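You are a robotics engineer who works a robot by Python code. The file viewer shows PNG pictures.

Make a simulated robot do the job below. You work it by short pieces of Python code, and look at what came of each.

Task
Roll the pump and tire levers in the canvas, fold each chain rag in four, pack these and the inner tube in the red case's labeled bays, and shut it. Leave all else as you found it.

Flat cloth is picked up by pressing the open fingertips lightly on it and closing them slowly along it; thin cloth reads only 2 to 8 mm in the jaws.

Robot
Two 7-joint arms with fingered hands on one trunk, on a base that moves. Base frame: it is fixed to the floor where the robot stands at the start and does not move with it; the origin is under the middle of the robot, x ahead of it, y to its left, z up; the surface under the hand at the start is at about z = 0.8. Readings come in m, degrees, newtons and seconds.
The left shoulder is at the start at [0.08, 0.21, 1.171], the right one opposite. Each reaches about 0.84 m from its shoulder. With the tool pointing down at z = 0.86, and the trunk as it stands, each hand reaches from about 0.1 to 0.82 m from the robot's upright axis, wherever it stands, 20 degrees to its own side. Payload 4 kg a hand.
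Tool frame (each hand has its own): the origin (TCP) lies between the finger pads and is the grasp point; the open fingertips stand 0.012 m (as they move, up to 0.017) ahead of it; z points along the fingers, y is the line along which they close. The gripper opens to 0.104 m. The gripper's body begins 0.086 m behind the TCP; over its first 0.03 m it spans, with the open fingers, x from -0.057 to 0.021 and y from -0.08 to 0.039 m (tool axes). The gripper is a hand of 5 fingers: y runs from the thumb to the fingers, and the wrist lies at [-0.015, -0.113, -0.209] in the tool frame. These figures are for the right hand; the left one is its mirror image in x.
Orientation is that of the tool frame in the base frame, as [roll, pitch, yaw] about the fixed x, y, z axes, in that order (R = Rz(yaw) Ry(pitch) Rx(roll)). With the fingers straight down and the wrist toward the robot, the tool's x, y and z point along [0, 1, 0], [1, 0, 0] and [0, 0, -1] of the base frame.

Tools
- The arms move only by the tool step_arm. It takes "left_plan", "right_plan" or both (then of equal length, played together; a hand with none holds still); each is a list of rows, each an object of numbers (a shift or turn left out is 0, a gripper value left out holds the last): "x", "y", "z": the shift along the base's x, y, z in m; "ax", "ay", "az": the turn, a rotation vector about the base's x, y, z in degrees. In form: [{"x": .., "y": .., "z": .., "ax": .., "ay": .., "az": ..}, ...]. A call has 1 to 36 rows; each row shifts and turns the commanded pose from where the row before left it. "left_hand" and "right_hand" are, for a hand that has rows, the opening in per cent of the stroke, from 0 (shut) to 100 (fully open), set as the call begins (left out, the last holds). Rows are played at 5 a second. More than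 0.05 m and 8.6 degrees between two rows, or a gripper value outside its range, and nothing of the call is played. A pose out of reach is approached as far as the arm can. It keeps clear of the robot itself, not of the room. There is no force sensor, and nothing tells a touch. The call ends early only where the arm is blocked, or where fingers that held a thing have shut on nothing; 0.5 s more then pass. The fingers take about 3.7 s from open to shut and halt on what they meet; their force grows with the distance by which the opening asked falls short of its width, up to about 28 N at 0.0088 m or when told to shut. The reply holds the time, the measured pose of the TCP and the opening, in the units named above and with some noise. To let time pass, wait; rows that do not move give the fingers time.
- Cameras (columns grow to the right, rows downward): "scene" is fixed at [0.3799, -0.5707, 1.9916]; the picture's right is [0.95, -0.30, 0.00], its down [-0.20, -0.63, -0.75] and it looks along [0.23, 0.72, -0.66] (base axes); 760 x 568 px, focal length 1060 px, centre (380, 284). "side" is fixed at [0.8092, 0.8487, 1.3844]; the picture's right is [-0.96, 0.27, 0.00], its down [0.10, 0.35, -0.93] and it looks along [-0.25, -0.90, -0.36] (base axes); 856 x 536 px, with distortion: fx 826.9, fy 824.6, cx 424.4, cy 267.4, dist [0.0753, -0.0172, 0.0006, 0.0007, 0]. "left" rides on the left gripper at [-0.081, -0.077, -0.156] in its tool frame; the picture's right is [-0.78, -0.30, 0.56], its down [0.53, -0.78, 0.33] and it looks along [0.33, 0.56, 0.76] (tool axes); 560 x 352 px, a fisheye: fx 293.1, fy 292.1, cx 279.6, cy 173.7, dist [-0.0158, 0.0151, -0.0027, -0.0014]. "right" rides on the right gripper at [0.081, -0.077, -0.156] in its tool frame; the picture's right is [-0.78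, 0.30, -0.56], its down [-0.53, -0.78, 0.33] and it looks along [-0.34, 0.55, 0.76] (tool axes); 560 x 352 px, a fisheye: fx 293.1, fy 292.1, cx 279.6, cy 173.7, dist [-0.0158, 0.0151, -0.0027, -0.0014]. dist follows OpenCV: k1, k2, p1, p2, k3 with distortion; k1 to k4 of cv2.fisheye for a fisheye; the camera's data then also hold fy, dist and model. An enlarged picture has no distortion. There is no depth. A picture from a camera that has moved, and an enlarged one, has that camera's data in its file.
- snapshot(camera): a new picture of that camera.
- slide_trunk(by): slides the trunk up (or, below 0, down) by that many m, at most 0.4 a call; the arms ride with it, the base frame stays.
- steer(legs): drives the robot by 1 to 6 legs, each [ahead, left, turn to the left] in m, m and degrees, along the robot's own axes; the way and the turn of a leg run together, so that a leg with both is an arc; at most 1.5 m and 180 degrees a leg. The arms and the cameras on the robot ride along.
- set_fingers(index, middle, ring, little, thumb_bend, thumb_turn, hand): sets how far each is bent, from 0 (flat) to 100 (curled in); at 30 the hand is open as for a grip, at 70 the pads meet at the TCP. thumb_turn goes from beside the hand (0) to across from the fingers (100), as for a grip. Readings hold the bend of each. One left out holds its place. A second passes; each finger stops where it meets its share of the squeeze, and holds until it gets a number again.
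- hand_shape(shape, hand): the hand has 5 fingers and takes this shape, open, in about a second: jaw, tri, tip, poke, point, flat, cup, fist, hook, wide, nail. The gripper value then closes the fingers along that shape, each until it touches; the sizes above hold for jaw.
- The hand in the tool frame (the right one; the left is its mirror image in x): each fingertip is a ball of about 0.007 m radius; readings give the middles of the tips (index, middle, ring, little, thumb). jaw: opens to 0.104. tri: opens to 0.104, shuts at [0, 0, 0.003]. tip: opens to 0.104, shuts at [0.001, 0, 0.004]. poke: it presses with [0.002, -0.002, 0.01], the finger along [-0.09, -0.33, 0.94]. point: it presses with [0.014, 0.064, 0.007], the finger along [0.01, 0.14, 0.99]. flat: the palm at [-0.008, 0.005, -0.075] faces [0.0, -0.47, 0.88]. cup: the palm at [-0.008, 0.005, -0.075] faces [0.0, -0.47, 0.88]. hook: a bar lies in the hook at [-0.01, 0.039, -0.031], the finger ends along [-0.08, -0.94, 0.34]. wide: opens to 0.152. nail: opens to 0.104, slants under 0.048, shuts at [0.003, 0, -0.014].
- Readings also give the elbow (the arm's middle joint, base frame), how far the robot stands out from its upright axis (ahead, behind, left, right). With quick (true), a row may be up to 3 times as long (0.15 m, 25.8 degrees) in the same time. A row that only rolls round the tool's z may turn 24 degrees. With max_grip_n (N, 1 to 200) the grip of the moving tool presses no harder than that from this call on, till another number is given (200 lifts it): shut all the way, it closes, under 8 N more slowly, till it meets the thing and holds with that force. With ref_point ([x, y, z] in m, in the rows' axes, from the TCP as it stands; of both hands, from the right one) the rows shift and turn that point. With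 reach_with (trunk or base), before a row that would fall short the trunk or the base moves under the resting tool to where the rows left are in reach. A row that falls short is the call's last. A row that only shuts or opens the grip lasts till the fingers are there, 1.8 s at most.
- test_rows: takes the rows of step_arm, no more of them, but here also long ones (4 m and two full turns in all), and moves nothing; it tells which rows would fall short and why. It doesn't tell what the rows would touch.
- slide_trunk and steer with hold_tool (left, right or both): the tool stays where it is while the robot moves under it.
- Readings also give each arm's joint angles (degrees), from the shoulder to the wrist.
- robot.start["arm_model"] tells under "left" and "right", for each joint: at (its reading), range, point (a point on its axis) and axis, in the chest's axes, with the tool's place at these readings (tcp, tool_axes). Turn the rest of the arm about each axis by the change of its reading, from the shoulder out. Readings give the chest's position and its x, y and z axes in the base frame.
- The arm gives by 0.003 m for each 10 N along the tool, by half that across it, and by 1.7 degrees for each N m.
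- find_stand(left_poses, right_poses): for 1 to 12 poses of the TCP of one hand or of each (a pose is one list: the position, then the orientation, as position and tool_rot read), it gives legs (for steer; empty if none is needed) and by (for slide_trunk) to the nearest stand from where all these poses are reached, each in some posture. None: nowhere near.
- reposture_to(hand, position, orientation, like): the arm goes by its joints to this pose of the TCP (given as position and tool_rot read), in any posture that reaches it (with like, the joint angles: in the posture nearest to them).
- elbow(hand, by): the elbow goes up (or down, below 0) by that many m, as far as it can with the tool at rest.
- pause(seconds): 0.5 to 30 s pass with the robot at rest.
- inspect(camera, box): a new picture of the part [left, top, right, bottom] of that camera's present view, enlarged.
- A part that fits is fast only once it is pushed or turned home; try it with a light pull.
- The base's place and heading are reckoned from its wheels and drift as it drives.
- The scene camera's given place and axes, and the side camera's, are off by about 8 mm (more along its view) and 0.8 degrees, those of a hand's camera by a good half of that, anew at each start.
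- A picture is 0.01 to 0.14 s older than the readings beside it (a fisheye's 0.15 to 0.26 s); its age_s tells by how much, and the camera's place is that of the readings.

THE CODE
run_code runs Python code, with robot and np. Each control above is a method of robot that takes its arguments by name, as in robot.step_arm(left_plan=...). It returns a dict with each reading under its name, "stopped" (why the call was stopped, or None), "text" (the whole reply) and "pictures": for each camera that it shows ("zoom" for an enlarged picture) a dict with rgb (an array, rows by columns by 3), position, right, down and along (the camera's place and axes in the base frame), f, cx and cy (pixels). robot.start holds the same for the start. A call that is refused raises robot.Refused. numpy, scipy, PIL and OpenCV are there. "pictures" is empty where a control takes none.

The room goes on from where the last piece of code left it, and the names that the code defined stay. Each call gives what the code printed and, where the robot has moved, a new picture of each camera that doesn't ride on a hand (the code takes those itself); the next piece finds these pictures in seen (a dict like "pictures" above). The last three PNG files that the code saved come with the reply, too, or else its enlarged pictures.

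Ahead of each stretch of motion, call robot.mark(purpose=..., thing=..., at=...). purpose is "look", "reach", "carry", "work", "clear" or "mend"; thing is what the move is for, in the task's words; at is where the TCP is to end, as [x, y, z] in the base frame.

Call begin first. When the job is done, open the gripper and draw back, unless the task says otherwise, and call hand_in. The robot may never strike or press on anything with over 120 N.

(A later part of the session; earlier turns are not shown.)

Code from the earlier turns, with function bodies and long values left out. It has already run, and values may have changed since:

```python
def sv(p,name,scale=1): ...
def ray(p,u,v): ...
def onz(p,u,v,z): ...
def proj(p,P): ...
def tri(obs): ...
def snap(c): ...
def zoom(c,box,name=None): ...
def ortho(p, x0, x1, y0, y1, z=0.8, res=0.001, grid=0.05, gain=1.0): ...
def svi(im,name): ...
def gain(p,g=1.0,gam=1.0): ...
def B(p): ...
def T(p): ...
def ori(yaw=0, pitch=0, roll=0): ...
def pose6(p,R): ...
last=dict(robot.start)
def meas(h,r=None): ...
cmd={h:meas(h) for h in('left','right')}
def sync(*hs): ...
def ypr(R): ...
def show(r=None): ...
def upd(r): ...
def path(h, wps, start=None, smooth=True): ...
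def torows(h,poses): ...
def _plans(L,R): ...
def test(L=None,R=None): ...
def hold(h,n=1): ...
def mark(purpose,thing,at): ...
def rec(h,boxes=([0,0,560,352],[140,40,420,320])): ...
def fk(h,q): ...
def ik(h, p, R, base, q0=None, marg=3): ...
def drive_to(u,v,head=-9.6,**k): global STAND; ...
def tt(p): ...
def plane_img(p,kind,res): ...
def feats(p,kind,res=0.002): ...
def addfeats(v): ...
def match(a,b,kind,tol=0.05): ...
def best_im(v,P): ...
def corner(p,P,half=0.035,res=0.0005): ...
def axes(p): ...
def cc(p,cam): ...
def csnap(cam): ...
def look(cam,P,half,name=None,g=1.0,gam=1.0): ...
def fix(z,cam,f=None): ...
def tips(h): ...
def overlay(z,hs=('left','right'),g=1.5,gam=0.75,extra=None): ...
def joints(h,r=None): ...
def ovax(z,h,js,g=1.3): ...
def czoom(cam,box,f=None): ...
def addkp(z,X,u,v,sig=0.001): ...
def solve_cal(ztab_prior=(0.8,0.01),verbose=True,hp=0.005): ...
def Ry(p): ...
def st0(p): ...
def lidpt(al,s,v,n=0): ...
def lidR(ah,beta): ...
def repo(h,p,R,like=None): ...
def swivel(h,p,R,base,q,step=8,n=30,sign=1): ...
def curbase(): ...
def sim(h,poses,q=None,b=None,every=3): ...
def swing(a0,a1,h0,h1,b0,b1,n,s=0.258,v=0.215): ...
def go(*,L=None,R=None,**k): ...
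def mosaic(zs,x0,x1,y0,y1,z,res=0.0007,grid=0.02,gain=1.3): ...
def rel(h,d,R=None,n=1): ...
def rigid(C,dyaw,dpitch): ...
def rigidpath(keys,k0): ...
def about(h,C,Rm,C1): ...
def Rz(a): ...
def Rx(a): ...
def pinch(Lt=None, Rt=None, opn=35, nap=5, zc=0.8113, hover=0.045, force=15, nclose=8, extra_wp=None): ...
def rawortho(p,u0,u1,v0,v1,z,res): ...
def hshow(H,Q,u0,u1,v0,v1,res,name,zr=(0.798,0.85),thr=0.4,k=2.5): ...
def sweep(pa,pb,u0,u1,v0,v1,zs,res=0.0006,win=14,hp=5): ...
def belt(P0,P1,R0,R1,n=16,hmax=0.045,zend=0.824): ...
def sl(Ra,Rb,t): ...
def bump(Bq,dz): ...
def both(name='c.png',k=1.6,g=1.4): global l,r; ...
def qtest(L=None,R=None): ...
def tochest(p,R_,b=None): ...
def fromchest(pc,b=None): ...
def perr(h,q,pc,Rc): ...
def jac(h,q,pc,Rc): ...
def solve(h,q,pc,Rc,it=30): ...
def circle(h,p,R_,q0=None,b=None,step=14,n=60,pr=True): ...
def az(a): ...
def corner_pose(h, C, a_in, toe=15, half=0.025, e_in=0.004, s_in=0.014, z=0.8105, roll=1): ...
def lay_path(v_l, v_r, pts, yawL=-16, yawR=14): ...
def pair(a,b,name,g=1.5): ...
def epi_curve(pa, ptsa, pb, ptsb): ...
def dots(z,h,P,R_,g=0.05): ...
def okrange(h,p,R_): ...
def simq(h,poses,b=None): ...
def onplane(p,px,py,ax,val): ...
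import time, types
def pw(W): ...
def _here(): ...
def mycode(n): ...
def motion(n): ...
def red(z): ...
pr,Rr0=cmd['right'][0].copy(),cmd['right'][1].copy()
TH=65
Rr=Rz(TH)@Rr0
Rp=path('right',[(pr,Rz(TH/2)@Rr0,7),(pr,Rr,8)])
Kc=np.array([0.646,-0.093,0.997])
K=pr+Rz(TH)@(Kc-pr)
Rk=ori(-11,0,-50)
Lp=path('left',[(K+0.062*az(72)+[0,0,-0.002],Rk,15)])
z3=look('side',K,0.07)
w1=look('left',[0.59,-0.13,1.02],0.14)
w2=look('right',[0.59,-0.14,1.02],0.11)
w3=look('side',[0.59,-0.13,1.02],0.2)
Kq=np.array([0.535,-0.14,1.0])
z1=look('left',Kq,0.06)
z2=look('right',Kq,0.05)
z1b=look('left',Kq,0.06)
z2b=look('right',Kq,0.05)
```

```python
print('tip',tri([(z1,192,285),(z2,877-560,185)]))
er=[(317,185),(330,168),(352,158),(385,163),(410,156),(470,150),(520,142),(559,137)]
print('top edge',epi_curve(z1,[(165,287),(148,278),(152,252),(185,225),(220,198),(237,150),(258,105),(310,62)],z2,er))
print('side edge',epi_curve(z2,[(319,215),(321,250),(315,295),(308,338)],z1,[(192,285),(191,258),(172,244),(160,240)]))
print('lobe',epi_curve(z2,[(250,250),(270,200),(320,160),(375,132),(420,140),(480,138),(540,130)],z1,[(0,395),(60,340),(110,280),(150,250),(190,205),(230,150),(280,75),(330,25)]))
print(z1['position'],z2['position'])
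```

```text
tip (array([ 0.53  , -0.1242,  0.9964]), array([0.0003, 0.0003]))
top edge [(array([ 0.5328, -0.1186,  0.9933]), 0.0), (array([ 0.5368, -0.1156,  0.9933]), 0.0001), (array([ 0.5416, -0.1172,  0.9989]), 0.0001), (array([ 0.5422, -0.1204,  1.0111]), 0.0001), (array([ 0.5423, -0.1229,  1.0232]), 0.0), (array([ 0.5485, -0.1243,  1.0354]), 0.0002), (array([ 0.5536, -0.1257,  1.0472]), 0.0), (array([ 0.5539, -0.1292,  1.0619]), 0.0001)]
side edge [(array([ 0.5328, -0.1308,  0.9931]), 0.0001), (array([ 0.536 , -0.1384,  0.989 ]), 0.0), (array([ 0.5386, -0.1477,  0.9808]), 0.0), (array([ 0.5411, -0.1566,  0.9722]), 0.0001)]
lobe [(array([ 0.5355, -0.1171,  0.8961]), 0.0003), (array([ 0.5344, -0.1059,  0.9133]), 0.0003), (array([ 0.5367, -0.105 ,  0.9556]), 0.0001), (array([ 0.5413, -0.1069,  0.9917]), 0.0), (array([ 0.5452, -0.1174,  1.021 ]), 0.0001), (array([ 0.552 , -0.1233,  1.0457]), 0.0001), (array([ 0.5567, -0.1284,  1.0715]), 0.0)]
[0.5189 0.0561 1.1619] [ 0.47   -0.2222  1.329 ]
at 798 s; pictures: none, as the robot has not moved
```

```python
Rk=ori(18,0,-50); tI=np.array([-0.006,0.021,0.004])
def PI(I): return np.array(I)-Rk@tI
Lp=path('left',[(PI([0.553,-0.075,0.98]),Rk,6),(PI([0.548,-0.098,0.985]),Rk,2),(PI([0.5485,-0.119,0.997]),Rk,4)],smooth=False)
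qtest(L=Lp); sim('left',Lp,every=6)
mark('mend','yellow chain rag, take its own corner with the left hand',Lp[-1][0])
go(L=Lp,lh=26)
time.sleep(0.6)
z1=look('left',[0.54,-0.12,1.0],0.045); z2=look('right',[0.54,-0.12,1.0],0.045)
pair(z1,z2,'b.png',1.5)
```

```text
every row is in reach
   5 [ 0.531 -0.075  0.978] [  7.  57. -87. 116.   4. -87. 133.] elb [0.45 0.32 1.01] wr [0.37 0.05 1.1 ]
   11 [ 0.526 -0.119  0.995] [ -4.  61. -81. 109.   7. -90. 134.] elb [0.47 0.27 1.02] wr [0.36 0.01 1.12]
t 800.9 stopped None base [0.1346, 0.0461, -10.2] chest z 1.1728
  left [ 0.5252 -0.1191  0.9953] [ 17.8  -0.2 -49.8] err [-1.2 -0.2  0.3] gap 0.0282 jaw q [-4.2, 61.0, -81.1, 109.5, 6.7, -90.9, 133.9] elb [0.47 0.27 1.02]
  right [ 0.6054 -0.1512  1.2052] [67.7 11.9 -7.7] err [ 0.4 -1.2  0.2] gap 0.0 jaw q [48.5, 87.0, -34.0, 83.4, 102.1, -100.2, -30.6] elb [ 0.39 -0.38  1.14]
at 802 s; pictures: scene, side, b.png
```

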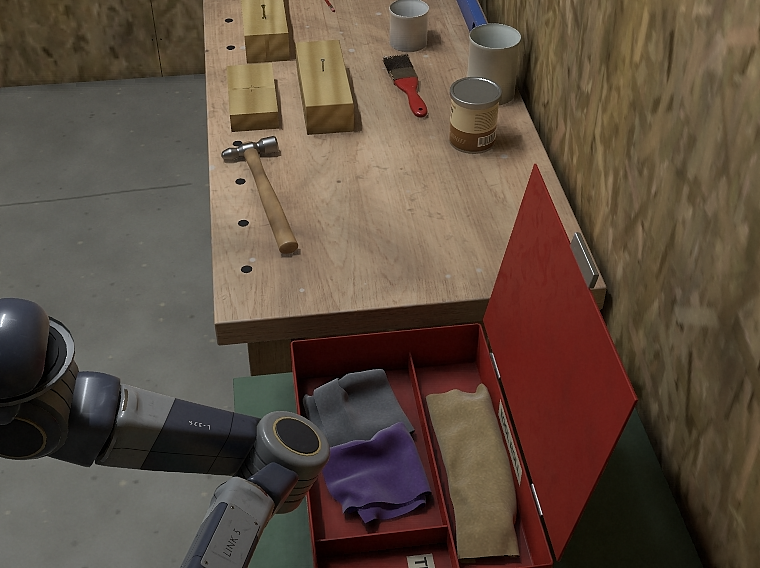

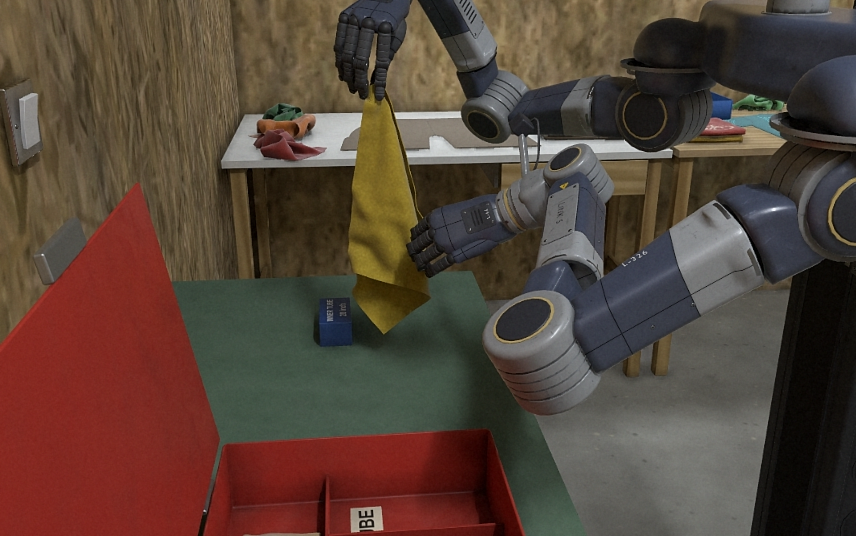

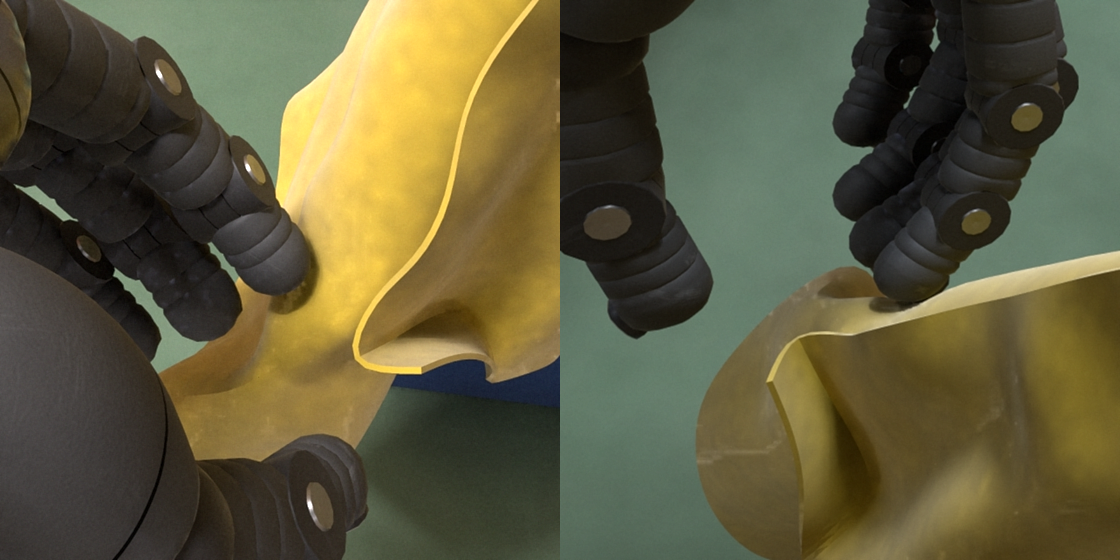

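```python
z1=look('left',[0.54,-0.135,1.0],0.045); z2=look('right',[0.54,-0.135,1.0],0.045)
pair(z1,z2,'b.png',1.5)
print(last['left_fingertips']); Pm,Rm_=meas('left')[:2]
print([np.round(Pm+Rm_@np.array(t),4) for t in last['left_fingertips']])
```

```text
[[-0.0058, 0.0212, 0.0042], [0.0108, 0.0209, 0.0037], [0.0277, 0.0213, 0.0002], [0.0417, 0.0231, -0.0112], [-0.0004, -0.0208, 0.0029]]
[array([ 0.5475, -0.1193,  0.997 ]), array([ 0.5439, -0.1088,  0.9846]), array([ 0.5401, -0.0957,  0.974 ]), array([ 0.5364, -0.0783,  0.9706]), array([ 0.5061, -0.1277,  0.9938])]
at 802 s; pictures: b.png
```

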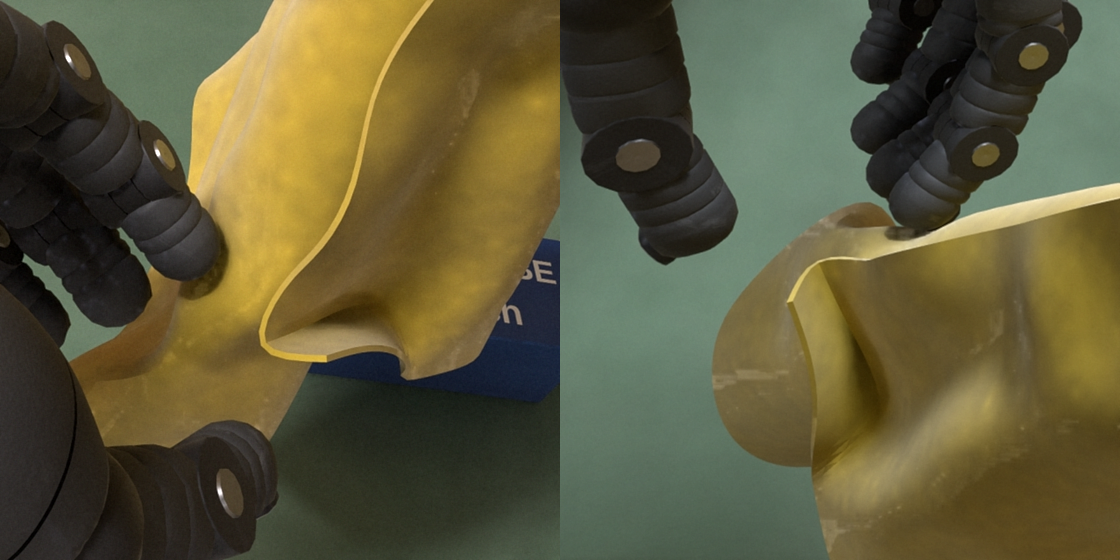

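```python
print('tip',tri([(z1,327,358),(z2,790-560,302)]))
er=[(230,302),(242,275),(265,260),(302,259),(350,246),(430,230),(500,214),(559,202)]
print('top edge',epi_curve(z1,[(290,355),(262,340),(272,300),(310,258),(345,205),(365,130),(390,60)],z2,er))
print('side edge',epi_curve(z2,[(243,335),(254,380),(253,430),(251,470)],z1,[(327,358),(365,348),(395,350),(405,378)]))
print('index',tri([(z1,188,248),(z2,920-560,200)]),'contact',tri([(z1,212,272),(z2,910-560,233)]))
```

```text
tip (array([ 0.5265, -0.1455,  0.9962]), array([0.0003, 0.0003]))
top edge [(array([ 0.5281, -0.1402,  0.9926]), 0.0001), (array([ 0.5311, -0.1357,  0.9914]), 0.0001), (array([ 0.5357, -0.1358,  0.9975]), 0.0), (array([ 0.5363, -0.1383,  1.0104]), 0.0001), (array([ 0.5379, -0.1399,  1.0235]), 0.0001), (array([ 0.5439, -0.1397,  1.0349]), 0.0002), (array([ 0.5494, -0.14  ,  1.0456]), 0.0002)]
side edge [(array([ 0.5321, -0.1499,  0.9873]), 0.0), (array([ 0.5366, -0.1585,  0.9849]), 0.0), (array([ 0.5399, -0.1676,  0.9781]), 0.0001), (array([ 0.5437, -0.174 ,  0.9666]), 0.0)]
index (array([ 0.5463, -0.1209,  0.9954]), array([0.0005, 0.0005])) contact (array([ 0.5469, -0.127 ,  0.9888]), array([0.0009, 0.0009]))
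at 802 s; pictures: none, as the robot has not moved
```

```python
Rk=ori(10,0,-57); tI=np.array([-0.006,0.027,0.004])
Lp=path('left',[(PI([0.530,-0.106,0.975]),Rk,3),(PI([0.522,-0.118,0.953]),Rk,2),(PI([0.523,-0.146,0.950]),Rk,3),(PI([0.605,-0.146,0.955]),Rk,10)],smooth=False)
pr=cmd['right'][0].copy(); Rr=cmd['right'][1].copy()
Rp=hold('right',8)+path('right',[(pr+[-0.035,0,0],Rr,10)],smooth=False)
qtest(L=Lp,R=Rp); sim('left',Lp,every=9); sim('right',Rp,every=18)
mark('mend','yellow chain rag, take its own corner with the left hand',Lp[-1][0])
go(L=Lp,R=Rp,lh=38)
time.sleep(1.5)
z1=look('left',[0.585,-0.135,0.985],0.07); z2=look('right',[0.585,-0.135,0.985],0.07)
pair(z1,z2,'b.png',1.5)
z3=look('side',[0.59,-0.135,1.0],0.13,'s.png',g=1.5)
```

```text
every row is in reach
   8 [ 0.503 -0.144  0.948] [  2.  52. -92. 107.  -6. -73. 139.] elb [0.44 0.3  0.99] wr [0.36 0.02 1.05]
   17 [ 0.577 -0.144  0.952] [  5.  57. -88.  98.   2. -61. 135.] elb [0.45 0.31 1.01] wr [0.43 0.02 1.05]
   17 [ 0.57  -0.15   1.205] [  52.   85.  -32.   90.  105. -101.  -26.] elb [ 0.37 -0.39  1.13] wr [ 0.5  -0.29  1.39]
t 806.2 stopped None base [0.1346, 0.0461, -10.2] chest z 1.1722
  left [ 0.5765 -0.1441  0.9525] [  9.7  -0.2 -56.7] err [-0.8  0.1  0.4] gap 0.0397 jaw q [4.9, 57.6, -87.6, 98.6, 2.6, -61.3, 134.1] elb [0.46 0.31 1.01]
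  right [ 0.5708 -0.1513  1.2049] [67.7 11.9 -7.7] err [ 0.8 -1.3 -0.1] gap 0.0 jaw q [52.2, 85.8, -32.3, 90.2, 105.3, -101.2, -26.3] elb [ 0.37 -0.39  1.13]
at 809 s; pictures: scene, side, b.png, s.png
```

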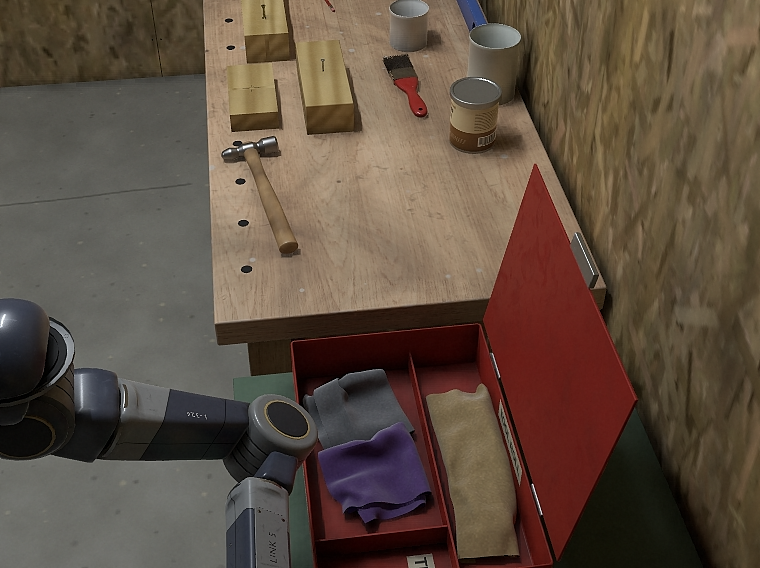

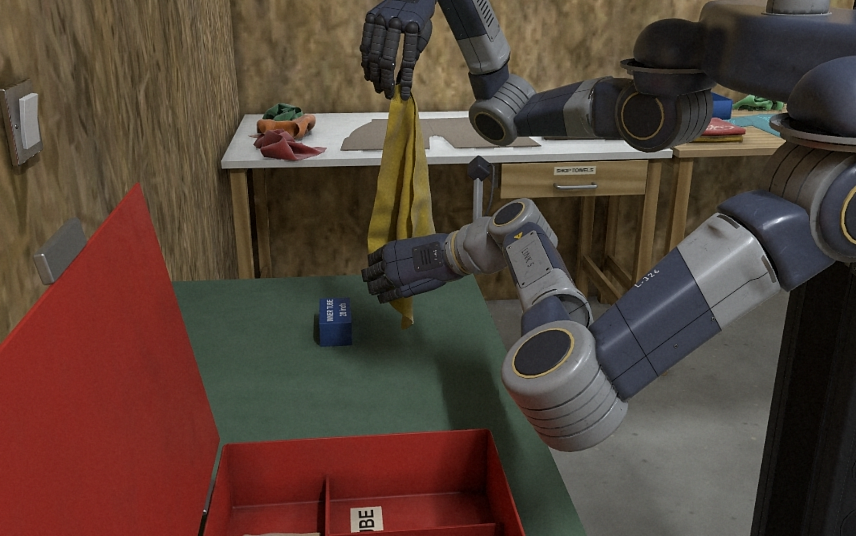

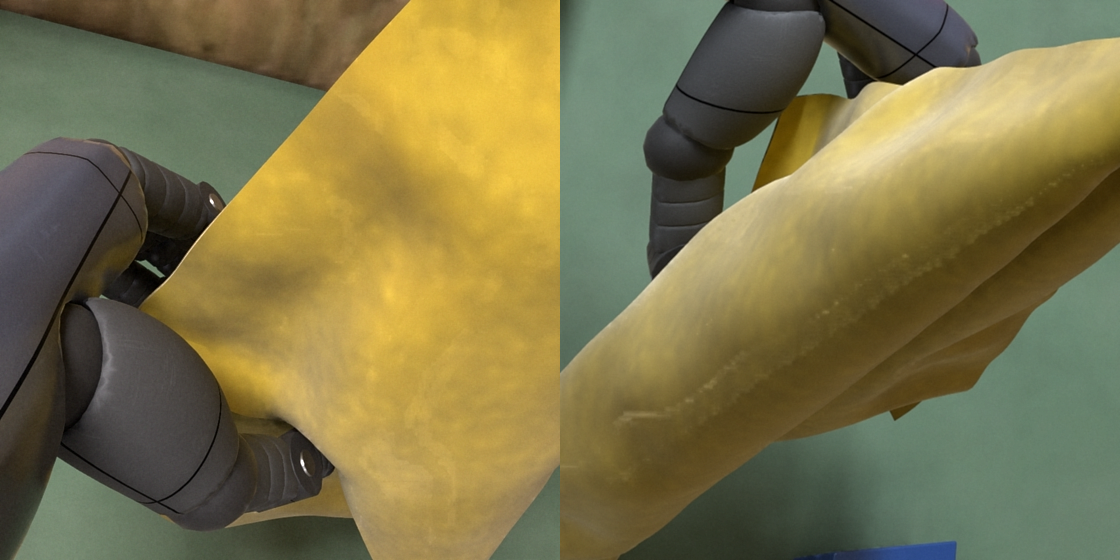

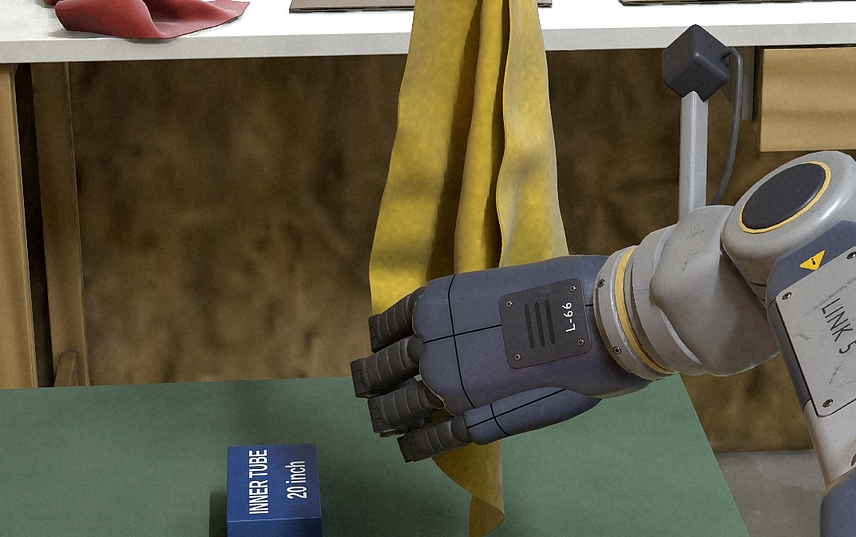

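```python
er=[(235,97),(262,94),(287,98),(315,82),(342,84),(378,68),(420,65),(460,50),(510,45),(559,37)]
print('top edge',epi_curve(z1,[(142,303),(168,283),(200,240),(260,170),(325,95),(400,10)],z2,er))
Pm,Rm_=meas('left')[:2]
print([np.round(Pm+Rm_@np.array(t),4) for t in last['left_fingertips']])
print('flap edge on v=-0.10',[onplane(z3,x,y,1,-0.10) for x,y in [(497,265),(497,180),(507,110),(510,20)]])
print('mid fold on v=-0.12',[onplane(z3,x,y,1,-0.12) for x,y in [(475,265),(455,265),(480,130)]])
w1=look('left',[0.57,-0.14,0.97],0.12); w2=look('right',[0.57,-0.14,0.97],0.12); pair(w1,w2,'b.png',1.5)
w3=look('side',[0.575,-0.13,1.03],0.06,'s.png',g=1.8)
```

```text
top edge [(array([ 0.5644, -0.0944,  0.9937]), 0.0), (array([ 0.5627, -0.0981,  1.0037]), 0.0002), (array([ 0.5611, -0.1004,  1.0207]), 0.0001), (array([ 0.561 , -0.106 ,  1.0409]), 0.0001), (array([ 0.5591, -0.1102,  1.0598]), 0.0002), (array([ 0.558 , -0.1141,  1.0766]), 0.0)]
[array([ 0.6044, -0.1457,  0.9558]), array([ 0.6031, -0.1369,  0.9411]), array([ 0.5993, -0.1249,  0.9295]), array([ 0.5996, -0.1064,  0.9238]), array([ 0.5486, -0.1508,  0.951 ])]
flap edge on v=-0.10 [array([ 0.5601, -0.1   ,  1.0125]), array([ 0.56  , -0.1   ,  1.0539]), array([ 0.5553, -0.1   ,  1.0871]), array([ 0.5539, -0.1   ,  1.1289])]
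mid fold on v=-0.12 [array([ 0.5687, -0.12  ,  1.0059]), array([ 0.5782, -0.12  ,  1.0062]), array([ 0.566 , -0.12  ,  1.0722])]
at 809 s; pictures: b.png, s.png
```

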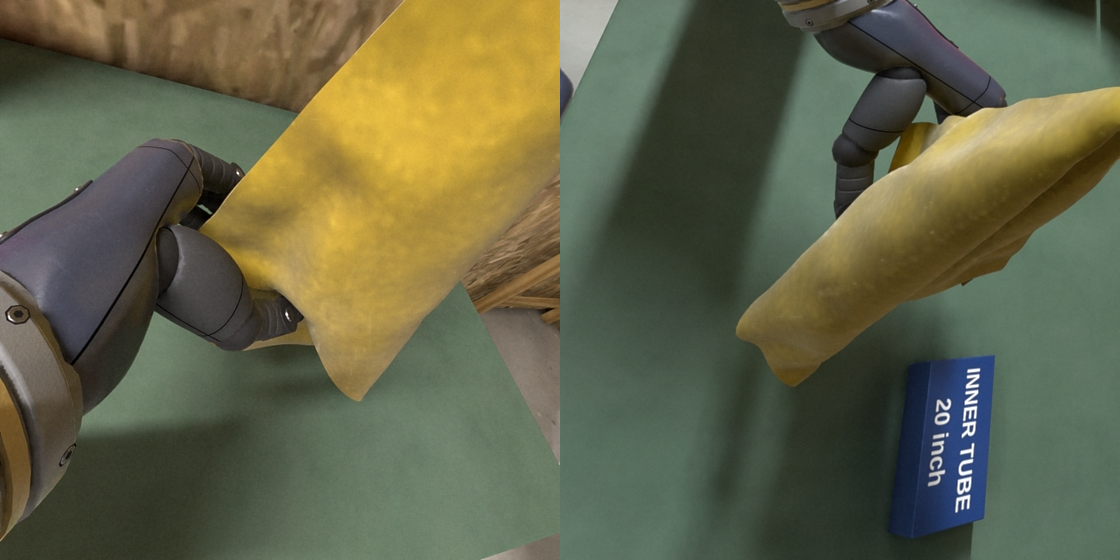

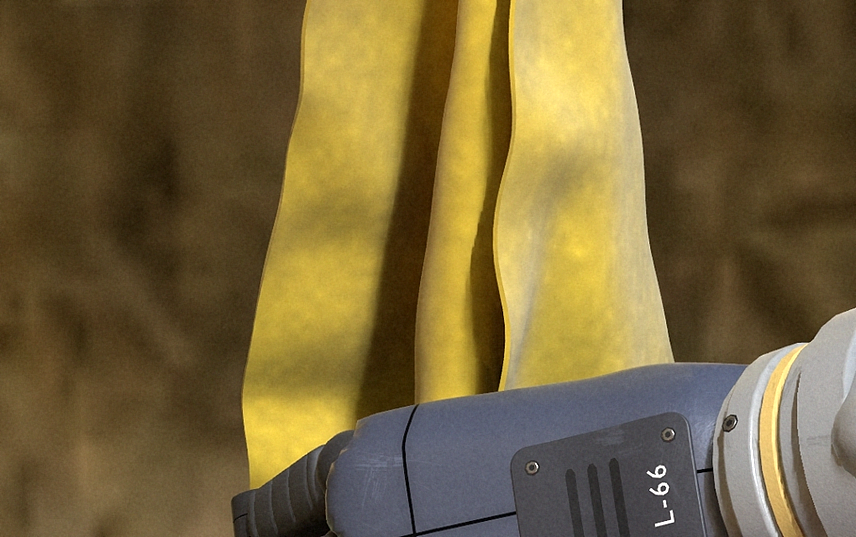

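```python
Rk=ori(4,0,-52); Pk=np.array([0.5635,-0.108,1.005])
Lp=path('left',[([0.571,-0.122,0.975],ori(7,0,-55),3),(Pk,Rk,4)],smooth=False)
mark('mend','yellow chain rag, take its own corner with the left hand',Pk)
go(L=Lp,lh=32)
time.sleep(1.2)
z1=look('left',Pk,0.05); z2=look('right',Pk,0.05)
pair(z1,z2,'b.png',1.5)
w3=look('side',[0.575,-0.12,1.03],0.08,'s.png',g=1.8)
```

```text
t 811.3 stopped None base [0.1346, 0.0461, -10.2] chest z 1.1727
  left [ 0.5629 -0.1084  1.0053] [  3.9  -0.2 -51.6] err [-0.6 -0.4  0.3] gap 0.0195 jaw q [11.6, 67.5, -84.4, 108.3, 20.9, -64.9, 122.8] elb [0.48 0.35 1.06]
  right [ 0.571  -0.1513  1.2049] [67.7 11.9 -7.7] err [ 1.  -1.3 -0.1] gap 0.0 jaw q [52.2, 85.7, -32.3, 90.2, 105.2, -101.2, -26.3] elb [ 0.37 -0.39  1.13]
at 812 s; pictures: scene, side, b.png, s.png
```

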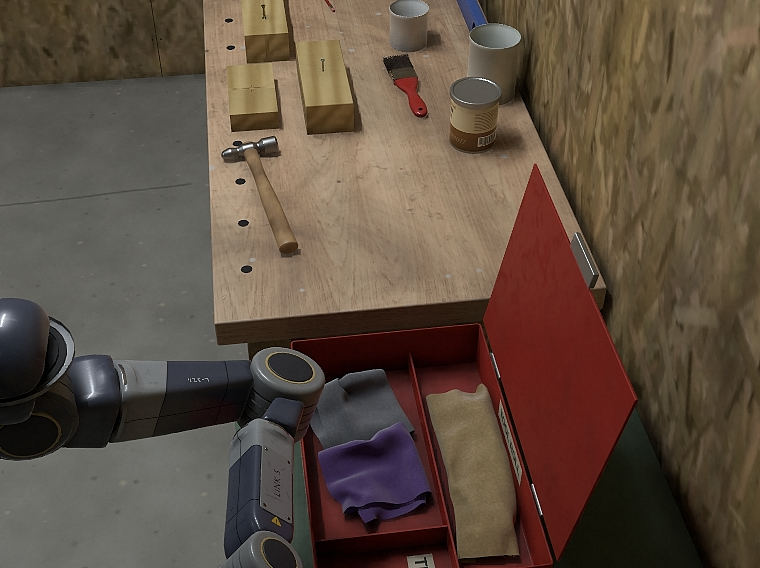

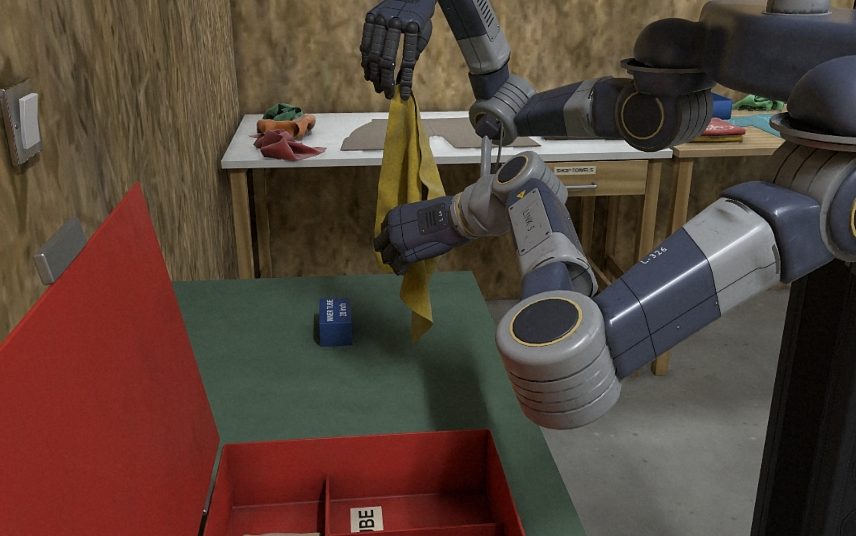

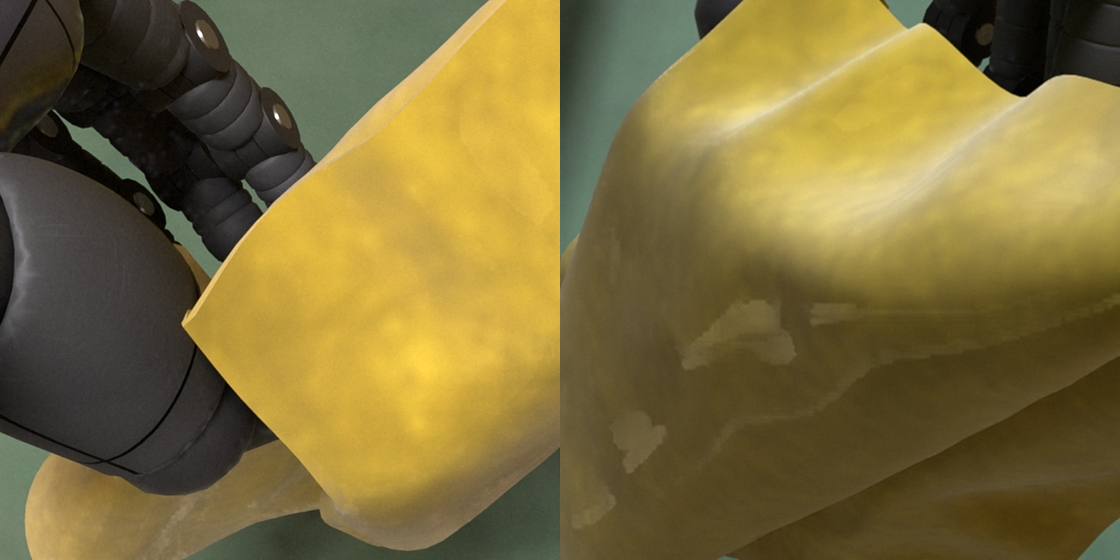

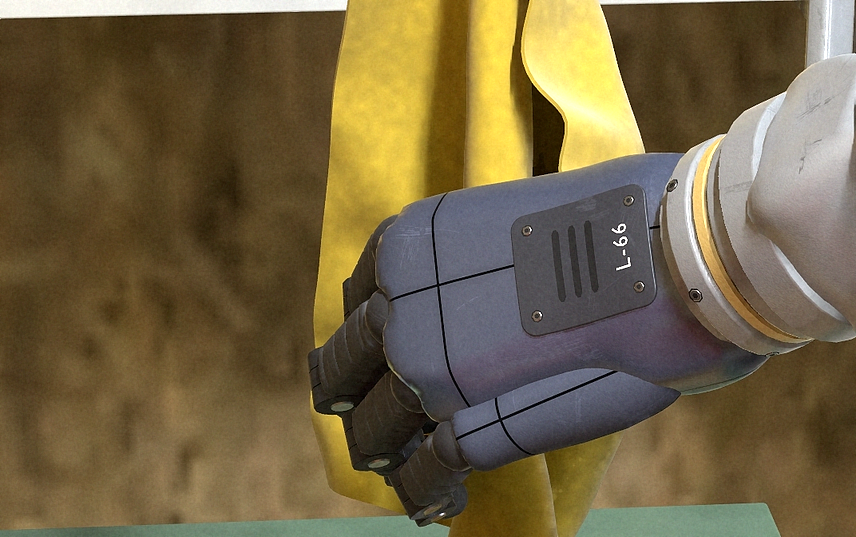

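```python
Pm,Rm_=meas('left')[:2]
print([np.round(Pm+Rm_@np.array(t),4) for t in last['left_fingertips']], last['left_bend'])
rr=robot.snapshot(camera='left'); print({k:v for k,v in rr.items() if 'left' in k and ('open' in k or 'gap' in k or 'tips' in k)})
w1=look('left',[0.55,-0.10,1.02],0.08); w2=look('right',[0.545,-0.09,1.02],0.07); pair(w1,w2,'b.png',1.5)
w3=look('side',[0.575,-0.13,1.02],0.17,'s.png',g=1.6)
```

```text
[array([ 0.5799, -0.1144,  1.0072]), array([ 0.5779, -0.1033,  0.994 ]), array([ 0.5726, -0.0912,  0.9839]), array([ 0.5746, -0.0717,  0.9801]), array([ 0.5467, -0.1111,  1.0041])] [63.0, 63.0, 67.0, 67.0, 63.0, 100.0]
{}
at 812 s; pictures: b.png, s.png
```

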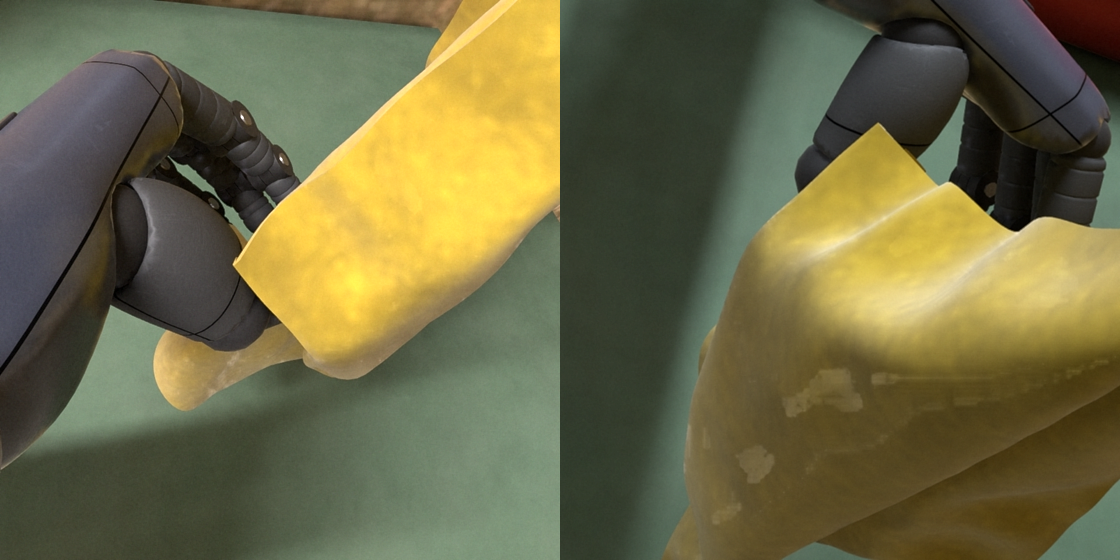

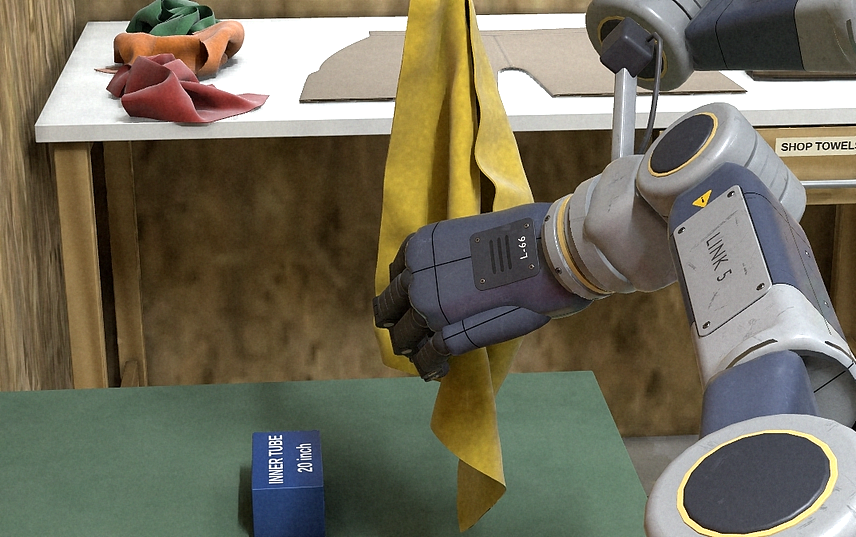

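```python
print(tri([(w1,234,265),(w2,878-560,123)]))
Lp=path('left',[([0.555,-0.085,0.995],ori(2,0,-52),3),([0.55,-0.045,0.992],ori(0,0,-50),4)])
go(L=Lp,lh=30)
time.sleep(3.3)
w1=look('left',[0.555,-0.11,1.0],0.07); w2=look('right',[0.555,-0.11,1.0],0.07); pair(w1,w2,'b.png',1.5)
w3=look('side',[0.575,-0.13,1.02],0.17,'s.png',g=1.6)
```

```text
(array([ 0.5243, -0.0694,  1.0629]), array([0.0002, 0.0002]))
t 814.3 stopped None base [0.1346, 0.0462, -10.2] chest z 1.1729
  left [ 0.5489 -0.0458  0.9921] [  0.5  -0.6 -50. ] err [-1.1 -0.8  0.1] gap 0.0319 jaw q [27.6, 67.6, -90.3, 117.4, 26.1, -58.1, 116.0] elb [0.45 0.42 1.06]
  right [ 0.5711 -0.151   1.2049] [67.7 11.9 -7.7] err [ 1.1 -1.  -0.1] gap 0.0 jaw q [52.2, 85.7, -32.3, 90.3, 105.2, -101.2, -26.4] elb [ 0.37 -0.39  1.13]
at 818 s; pictures: scene, side, b.png, s.png
```

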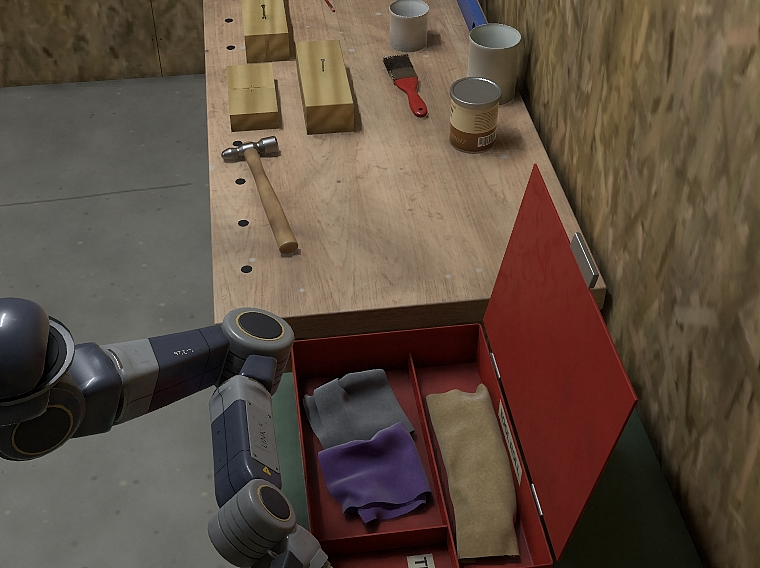

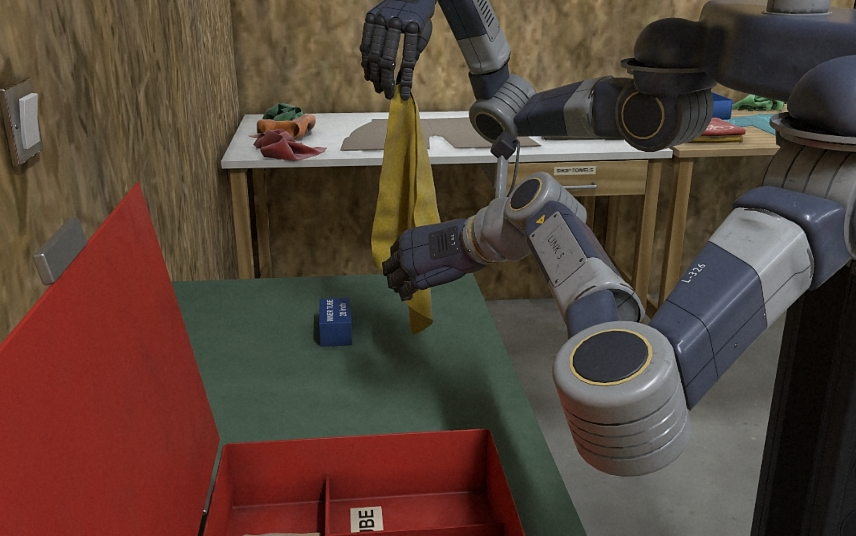

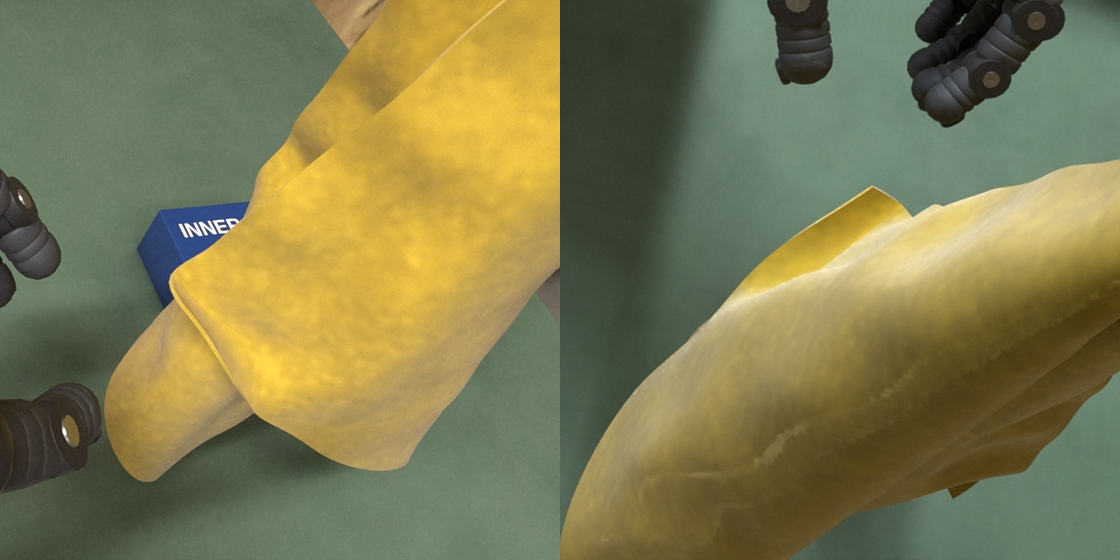

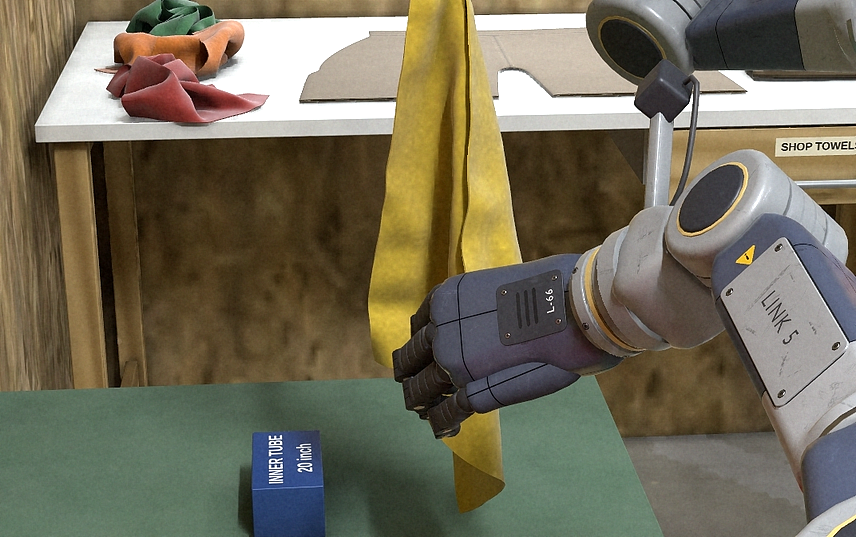

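```python
w1=look('left',[0.56,-0.095,0.995],0.045); w2=look('right',[0.56,-0.095,0.995],0.045); pair(w1,w2,'b.png',1.5)
```

```text
at 820 s; pictures: b.png
```

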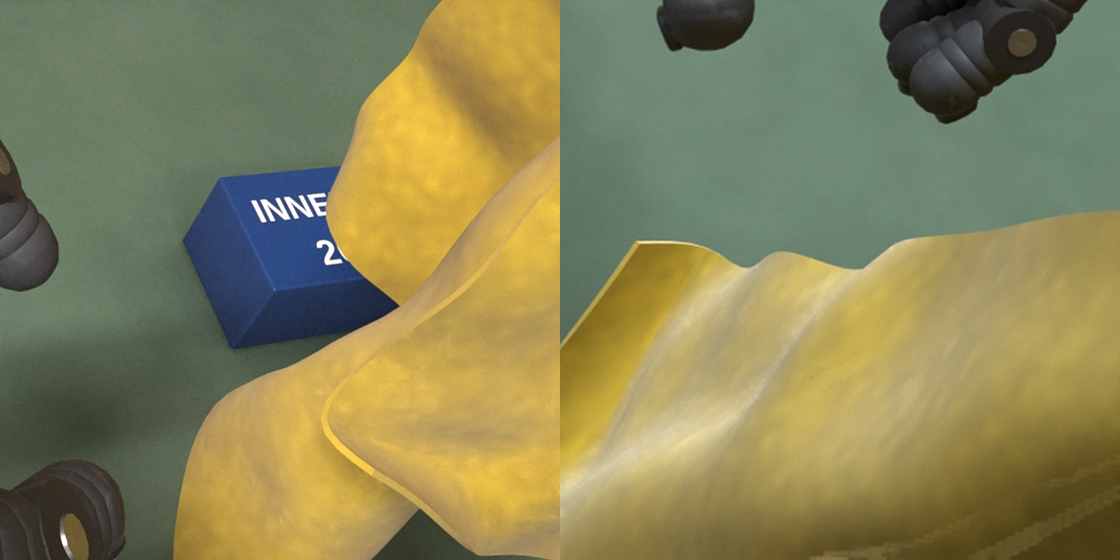

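```python
upd(robot.pause(seconds=5))
w1=look('left',[0.545,-0.11,0.995],0.06); w2=look('right',[0.545,-0.11,0.995],0.06); pair(w1,w2,'b.png',1.5)
time.sleep(0.6)
w1b=look('left',[0.545,-0.11,0.995],0.06); w2b=look('right',[0.545,-0.11,0.995],0.06); pair(w1b,w2b,'c.png',1.5)
```

```text
at 825 s; pictures: scene, side, b.png, c.png
```

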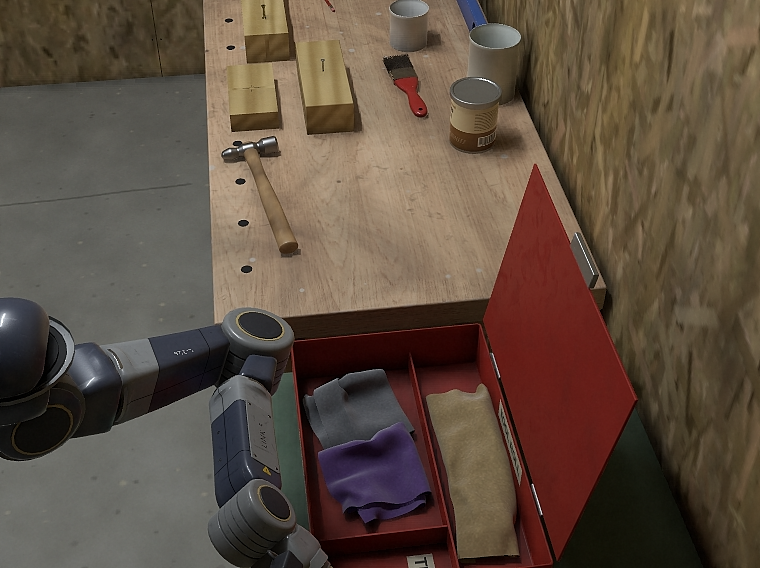

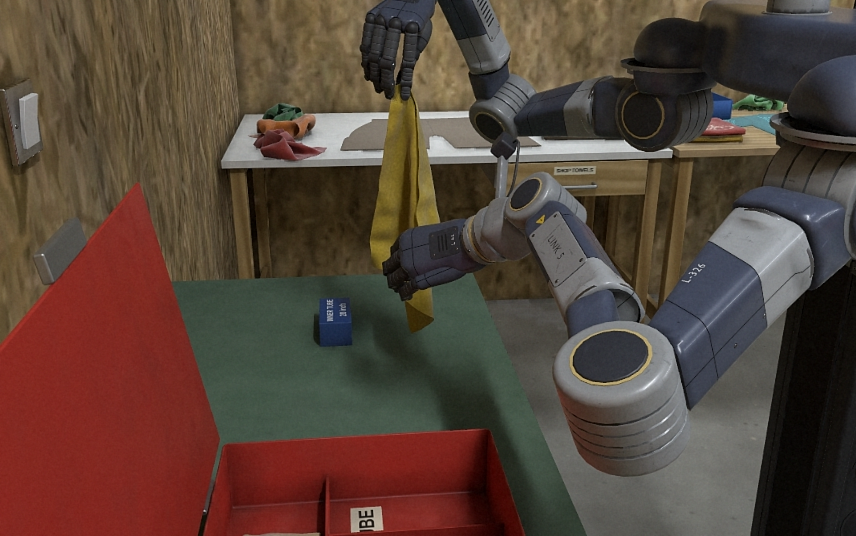

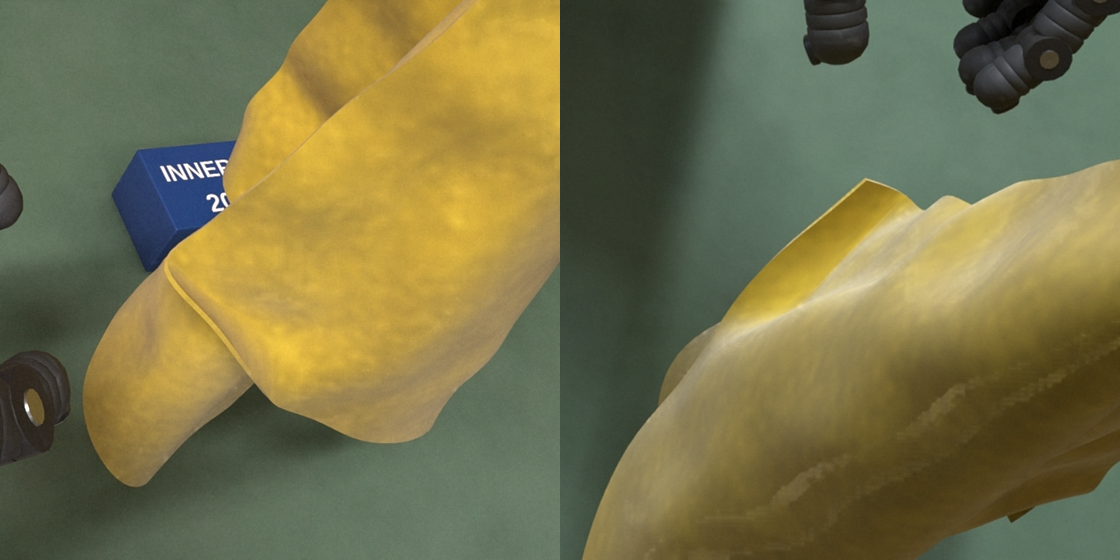

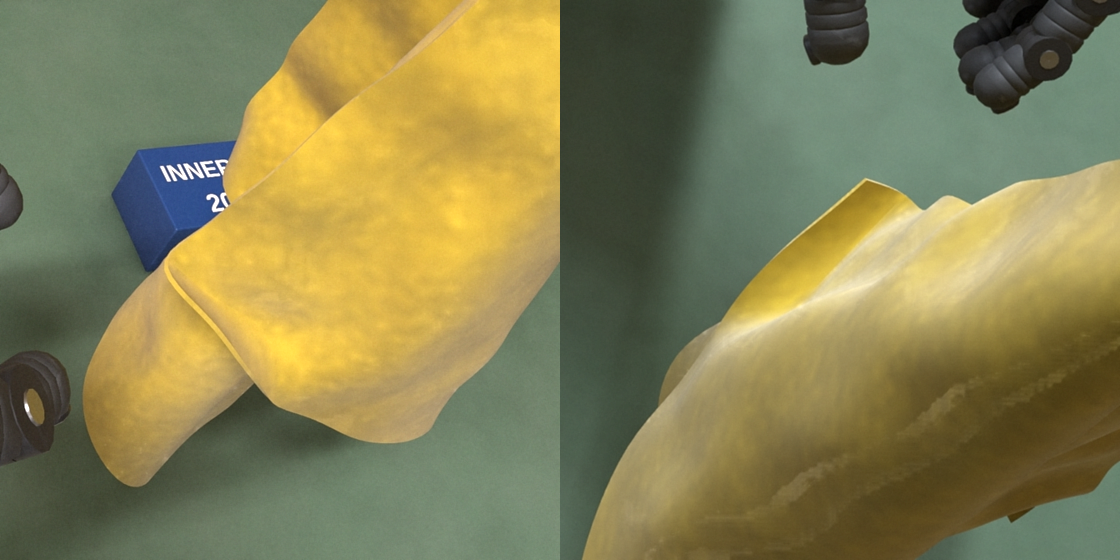

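```python
print('tip',tri([(w1,185,298),(w2,865-560,179)]))
er=[(305,179),(335,190),(360,209),(388,196),(412,204),(460,182),(520,171),(559,162)]
print('top edge',epi_curve(w1,[(168,277),(170,255),(200,228),(235,200),(280,163),(330,118),(400,62)],w2,er))
print('side edge',epi_curve(w2,[(270,212),(225,247),(185,288),(160,322)],w1,[(185,298),(215,330),(245,370),(275,400),(330,420)]))
w3=look('side',[0.56,-0.11,1.03],0.06,'s.png',g=1.8)
print('C4 edge',onplane(w3,300,200,1,-0.13))
```

```text
tip (array([ 0.5386, -0.0902,  0.9936]), array([0.0003, 0.0003]))
top edge [(array([ 0.5456, -0.0903,  0.9908]), 0.0001), (array([ 0.551 , -0.093 ,  0.9916]), 0.0001), (array([ 0.5525, -0.0982,  1.0003]), 0.0001), (array([ 0.5512, -0.1008,  1.0131]), 0.0001), (array([ 0.5505, -0.1045,  1.0275]), 0.0), (array([ 0.5513, -0.1094,  1.0416]), 0.0002), (array([ 0.5495, -0.1128,  1.0605]), 0.0002)]
side edge [(array([ 0.5336, -0.0983,  0.9867]), 0.0001), (array([ 0.5265, -0.1068,  0.9788]), 0.0), (array([ 0.5213, -0.1163,  0.9703]), 0.0), (array([ 0.5191, -0.1237,  0.9631]), 0.0001)]
C4 edge [ 0.587  -0.13    1.0408]
at 825 s; pictures: s.png
```

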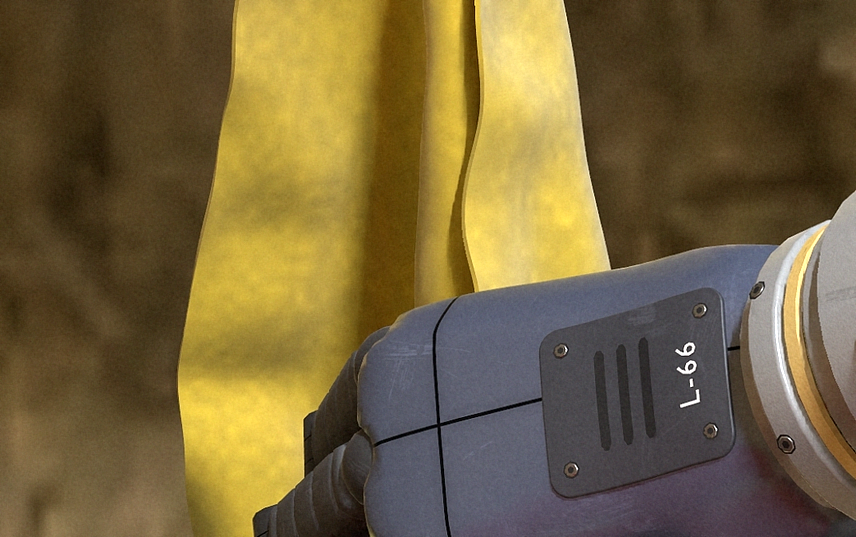

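```python
x1=look('left',[0.60,-0.14,0.98],0.07); x2=look('right',[0.59,-0.17,0.98],0.08); pair(x1,x2,'b.png',1.7)
x3=look('side',[0.59,-0.14,0.98],0.07,'s.png',g=1.8)
```

```text
at 825 s; pictures: b.png, s.png
```

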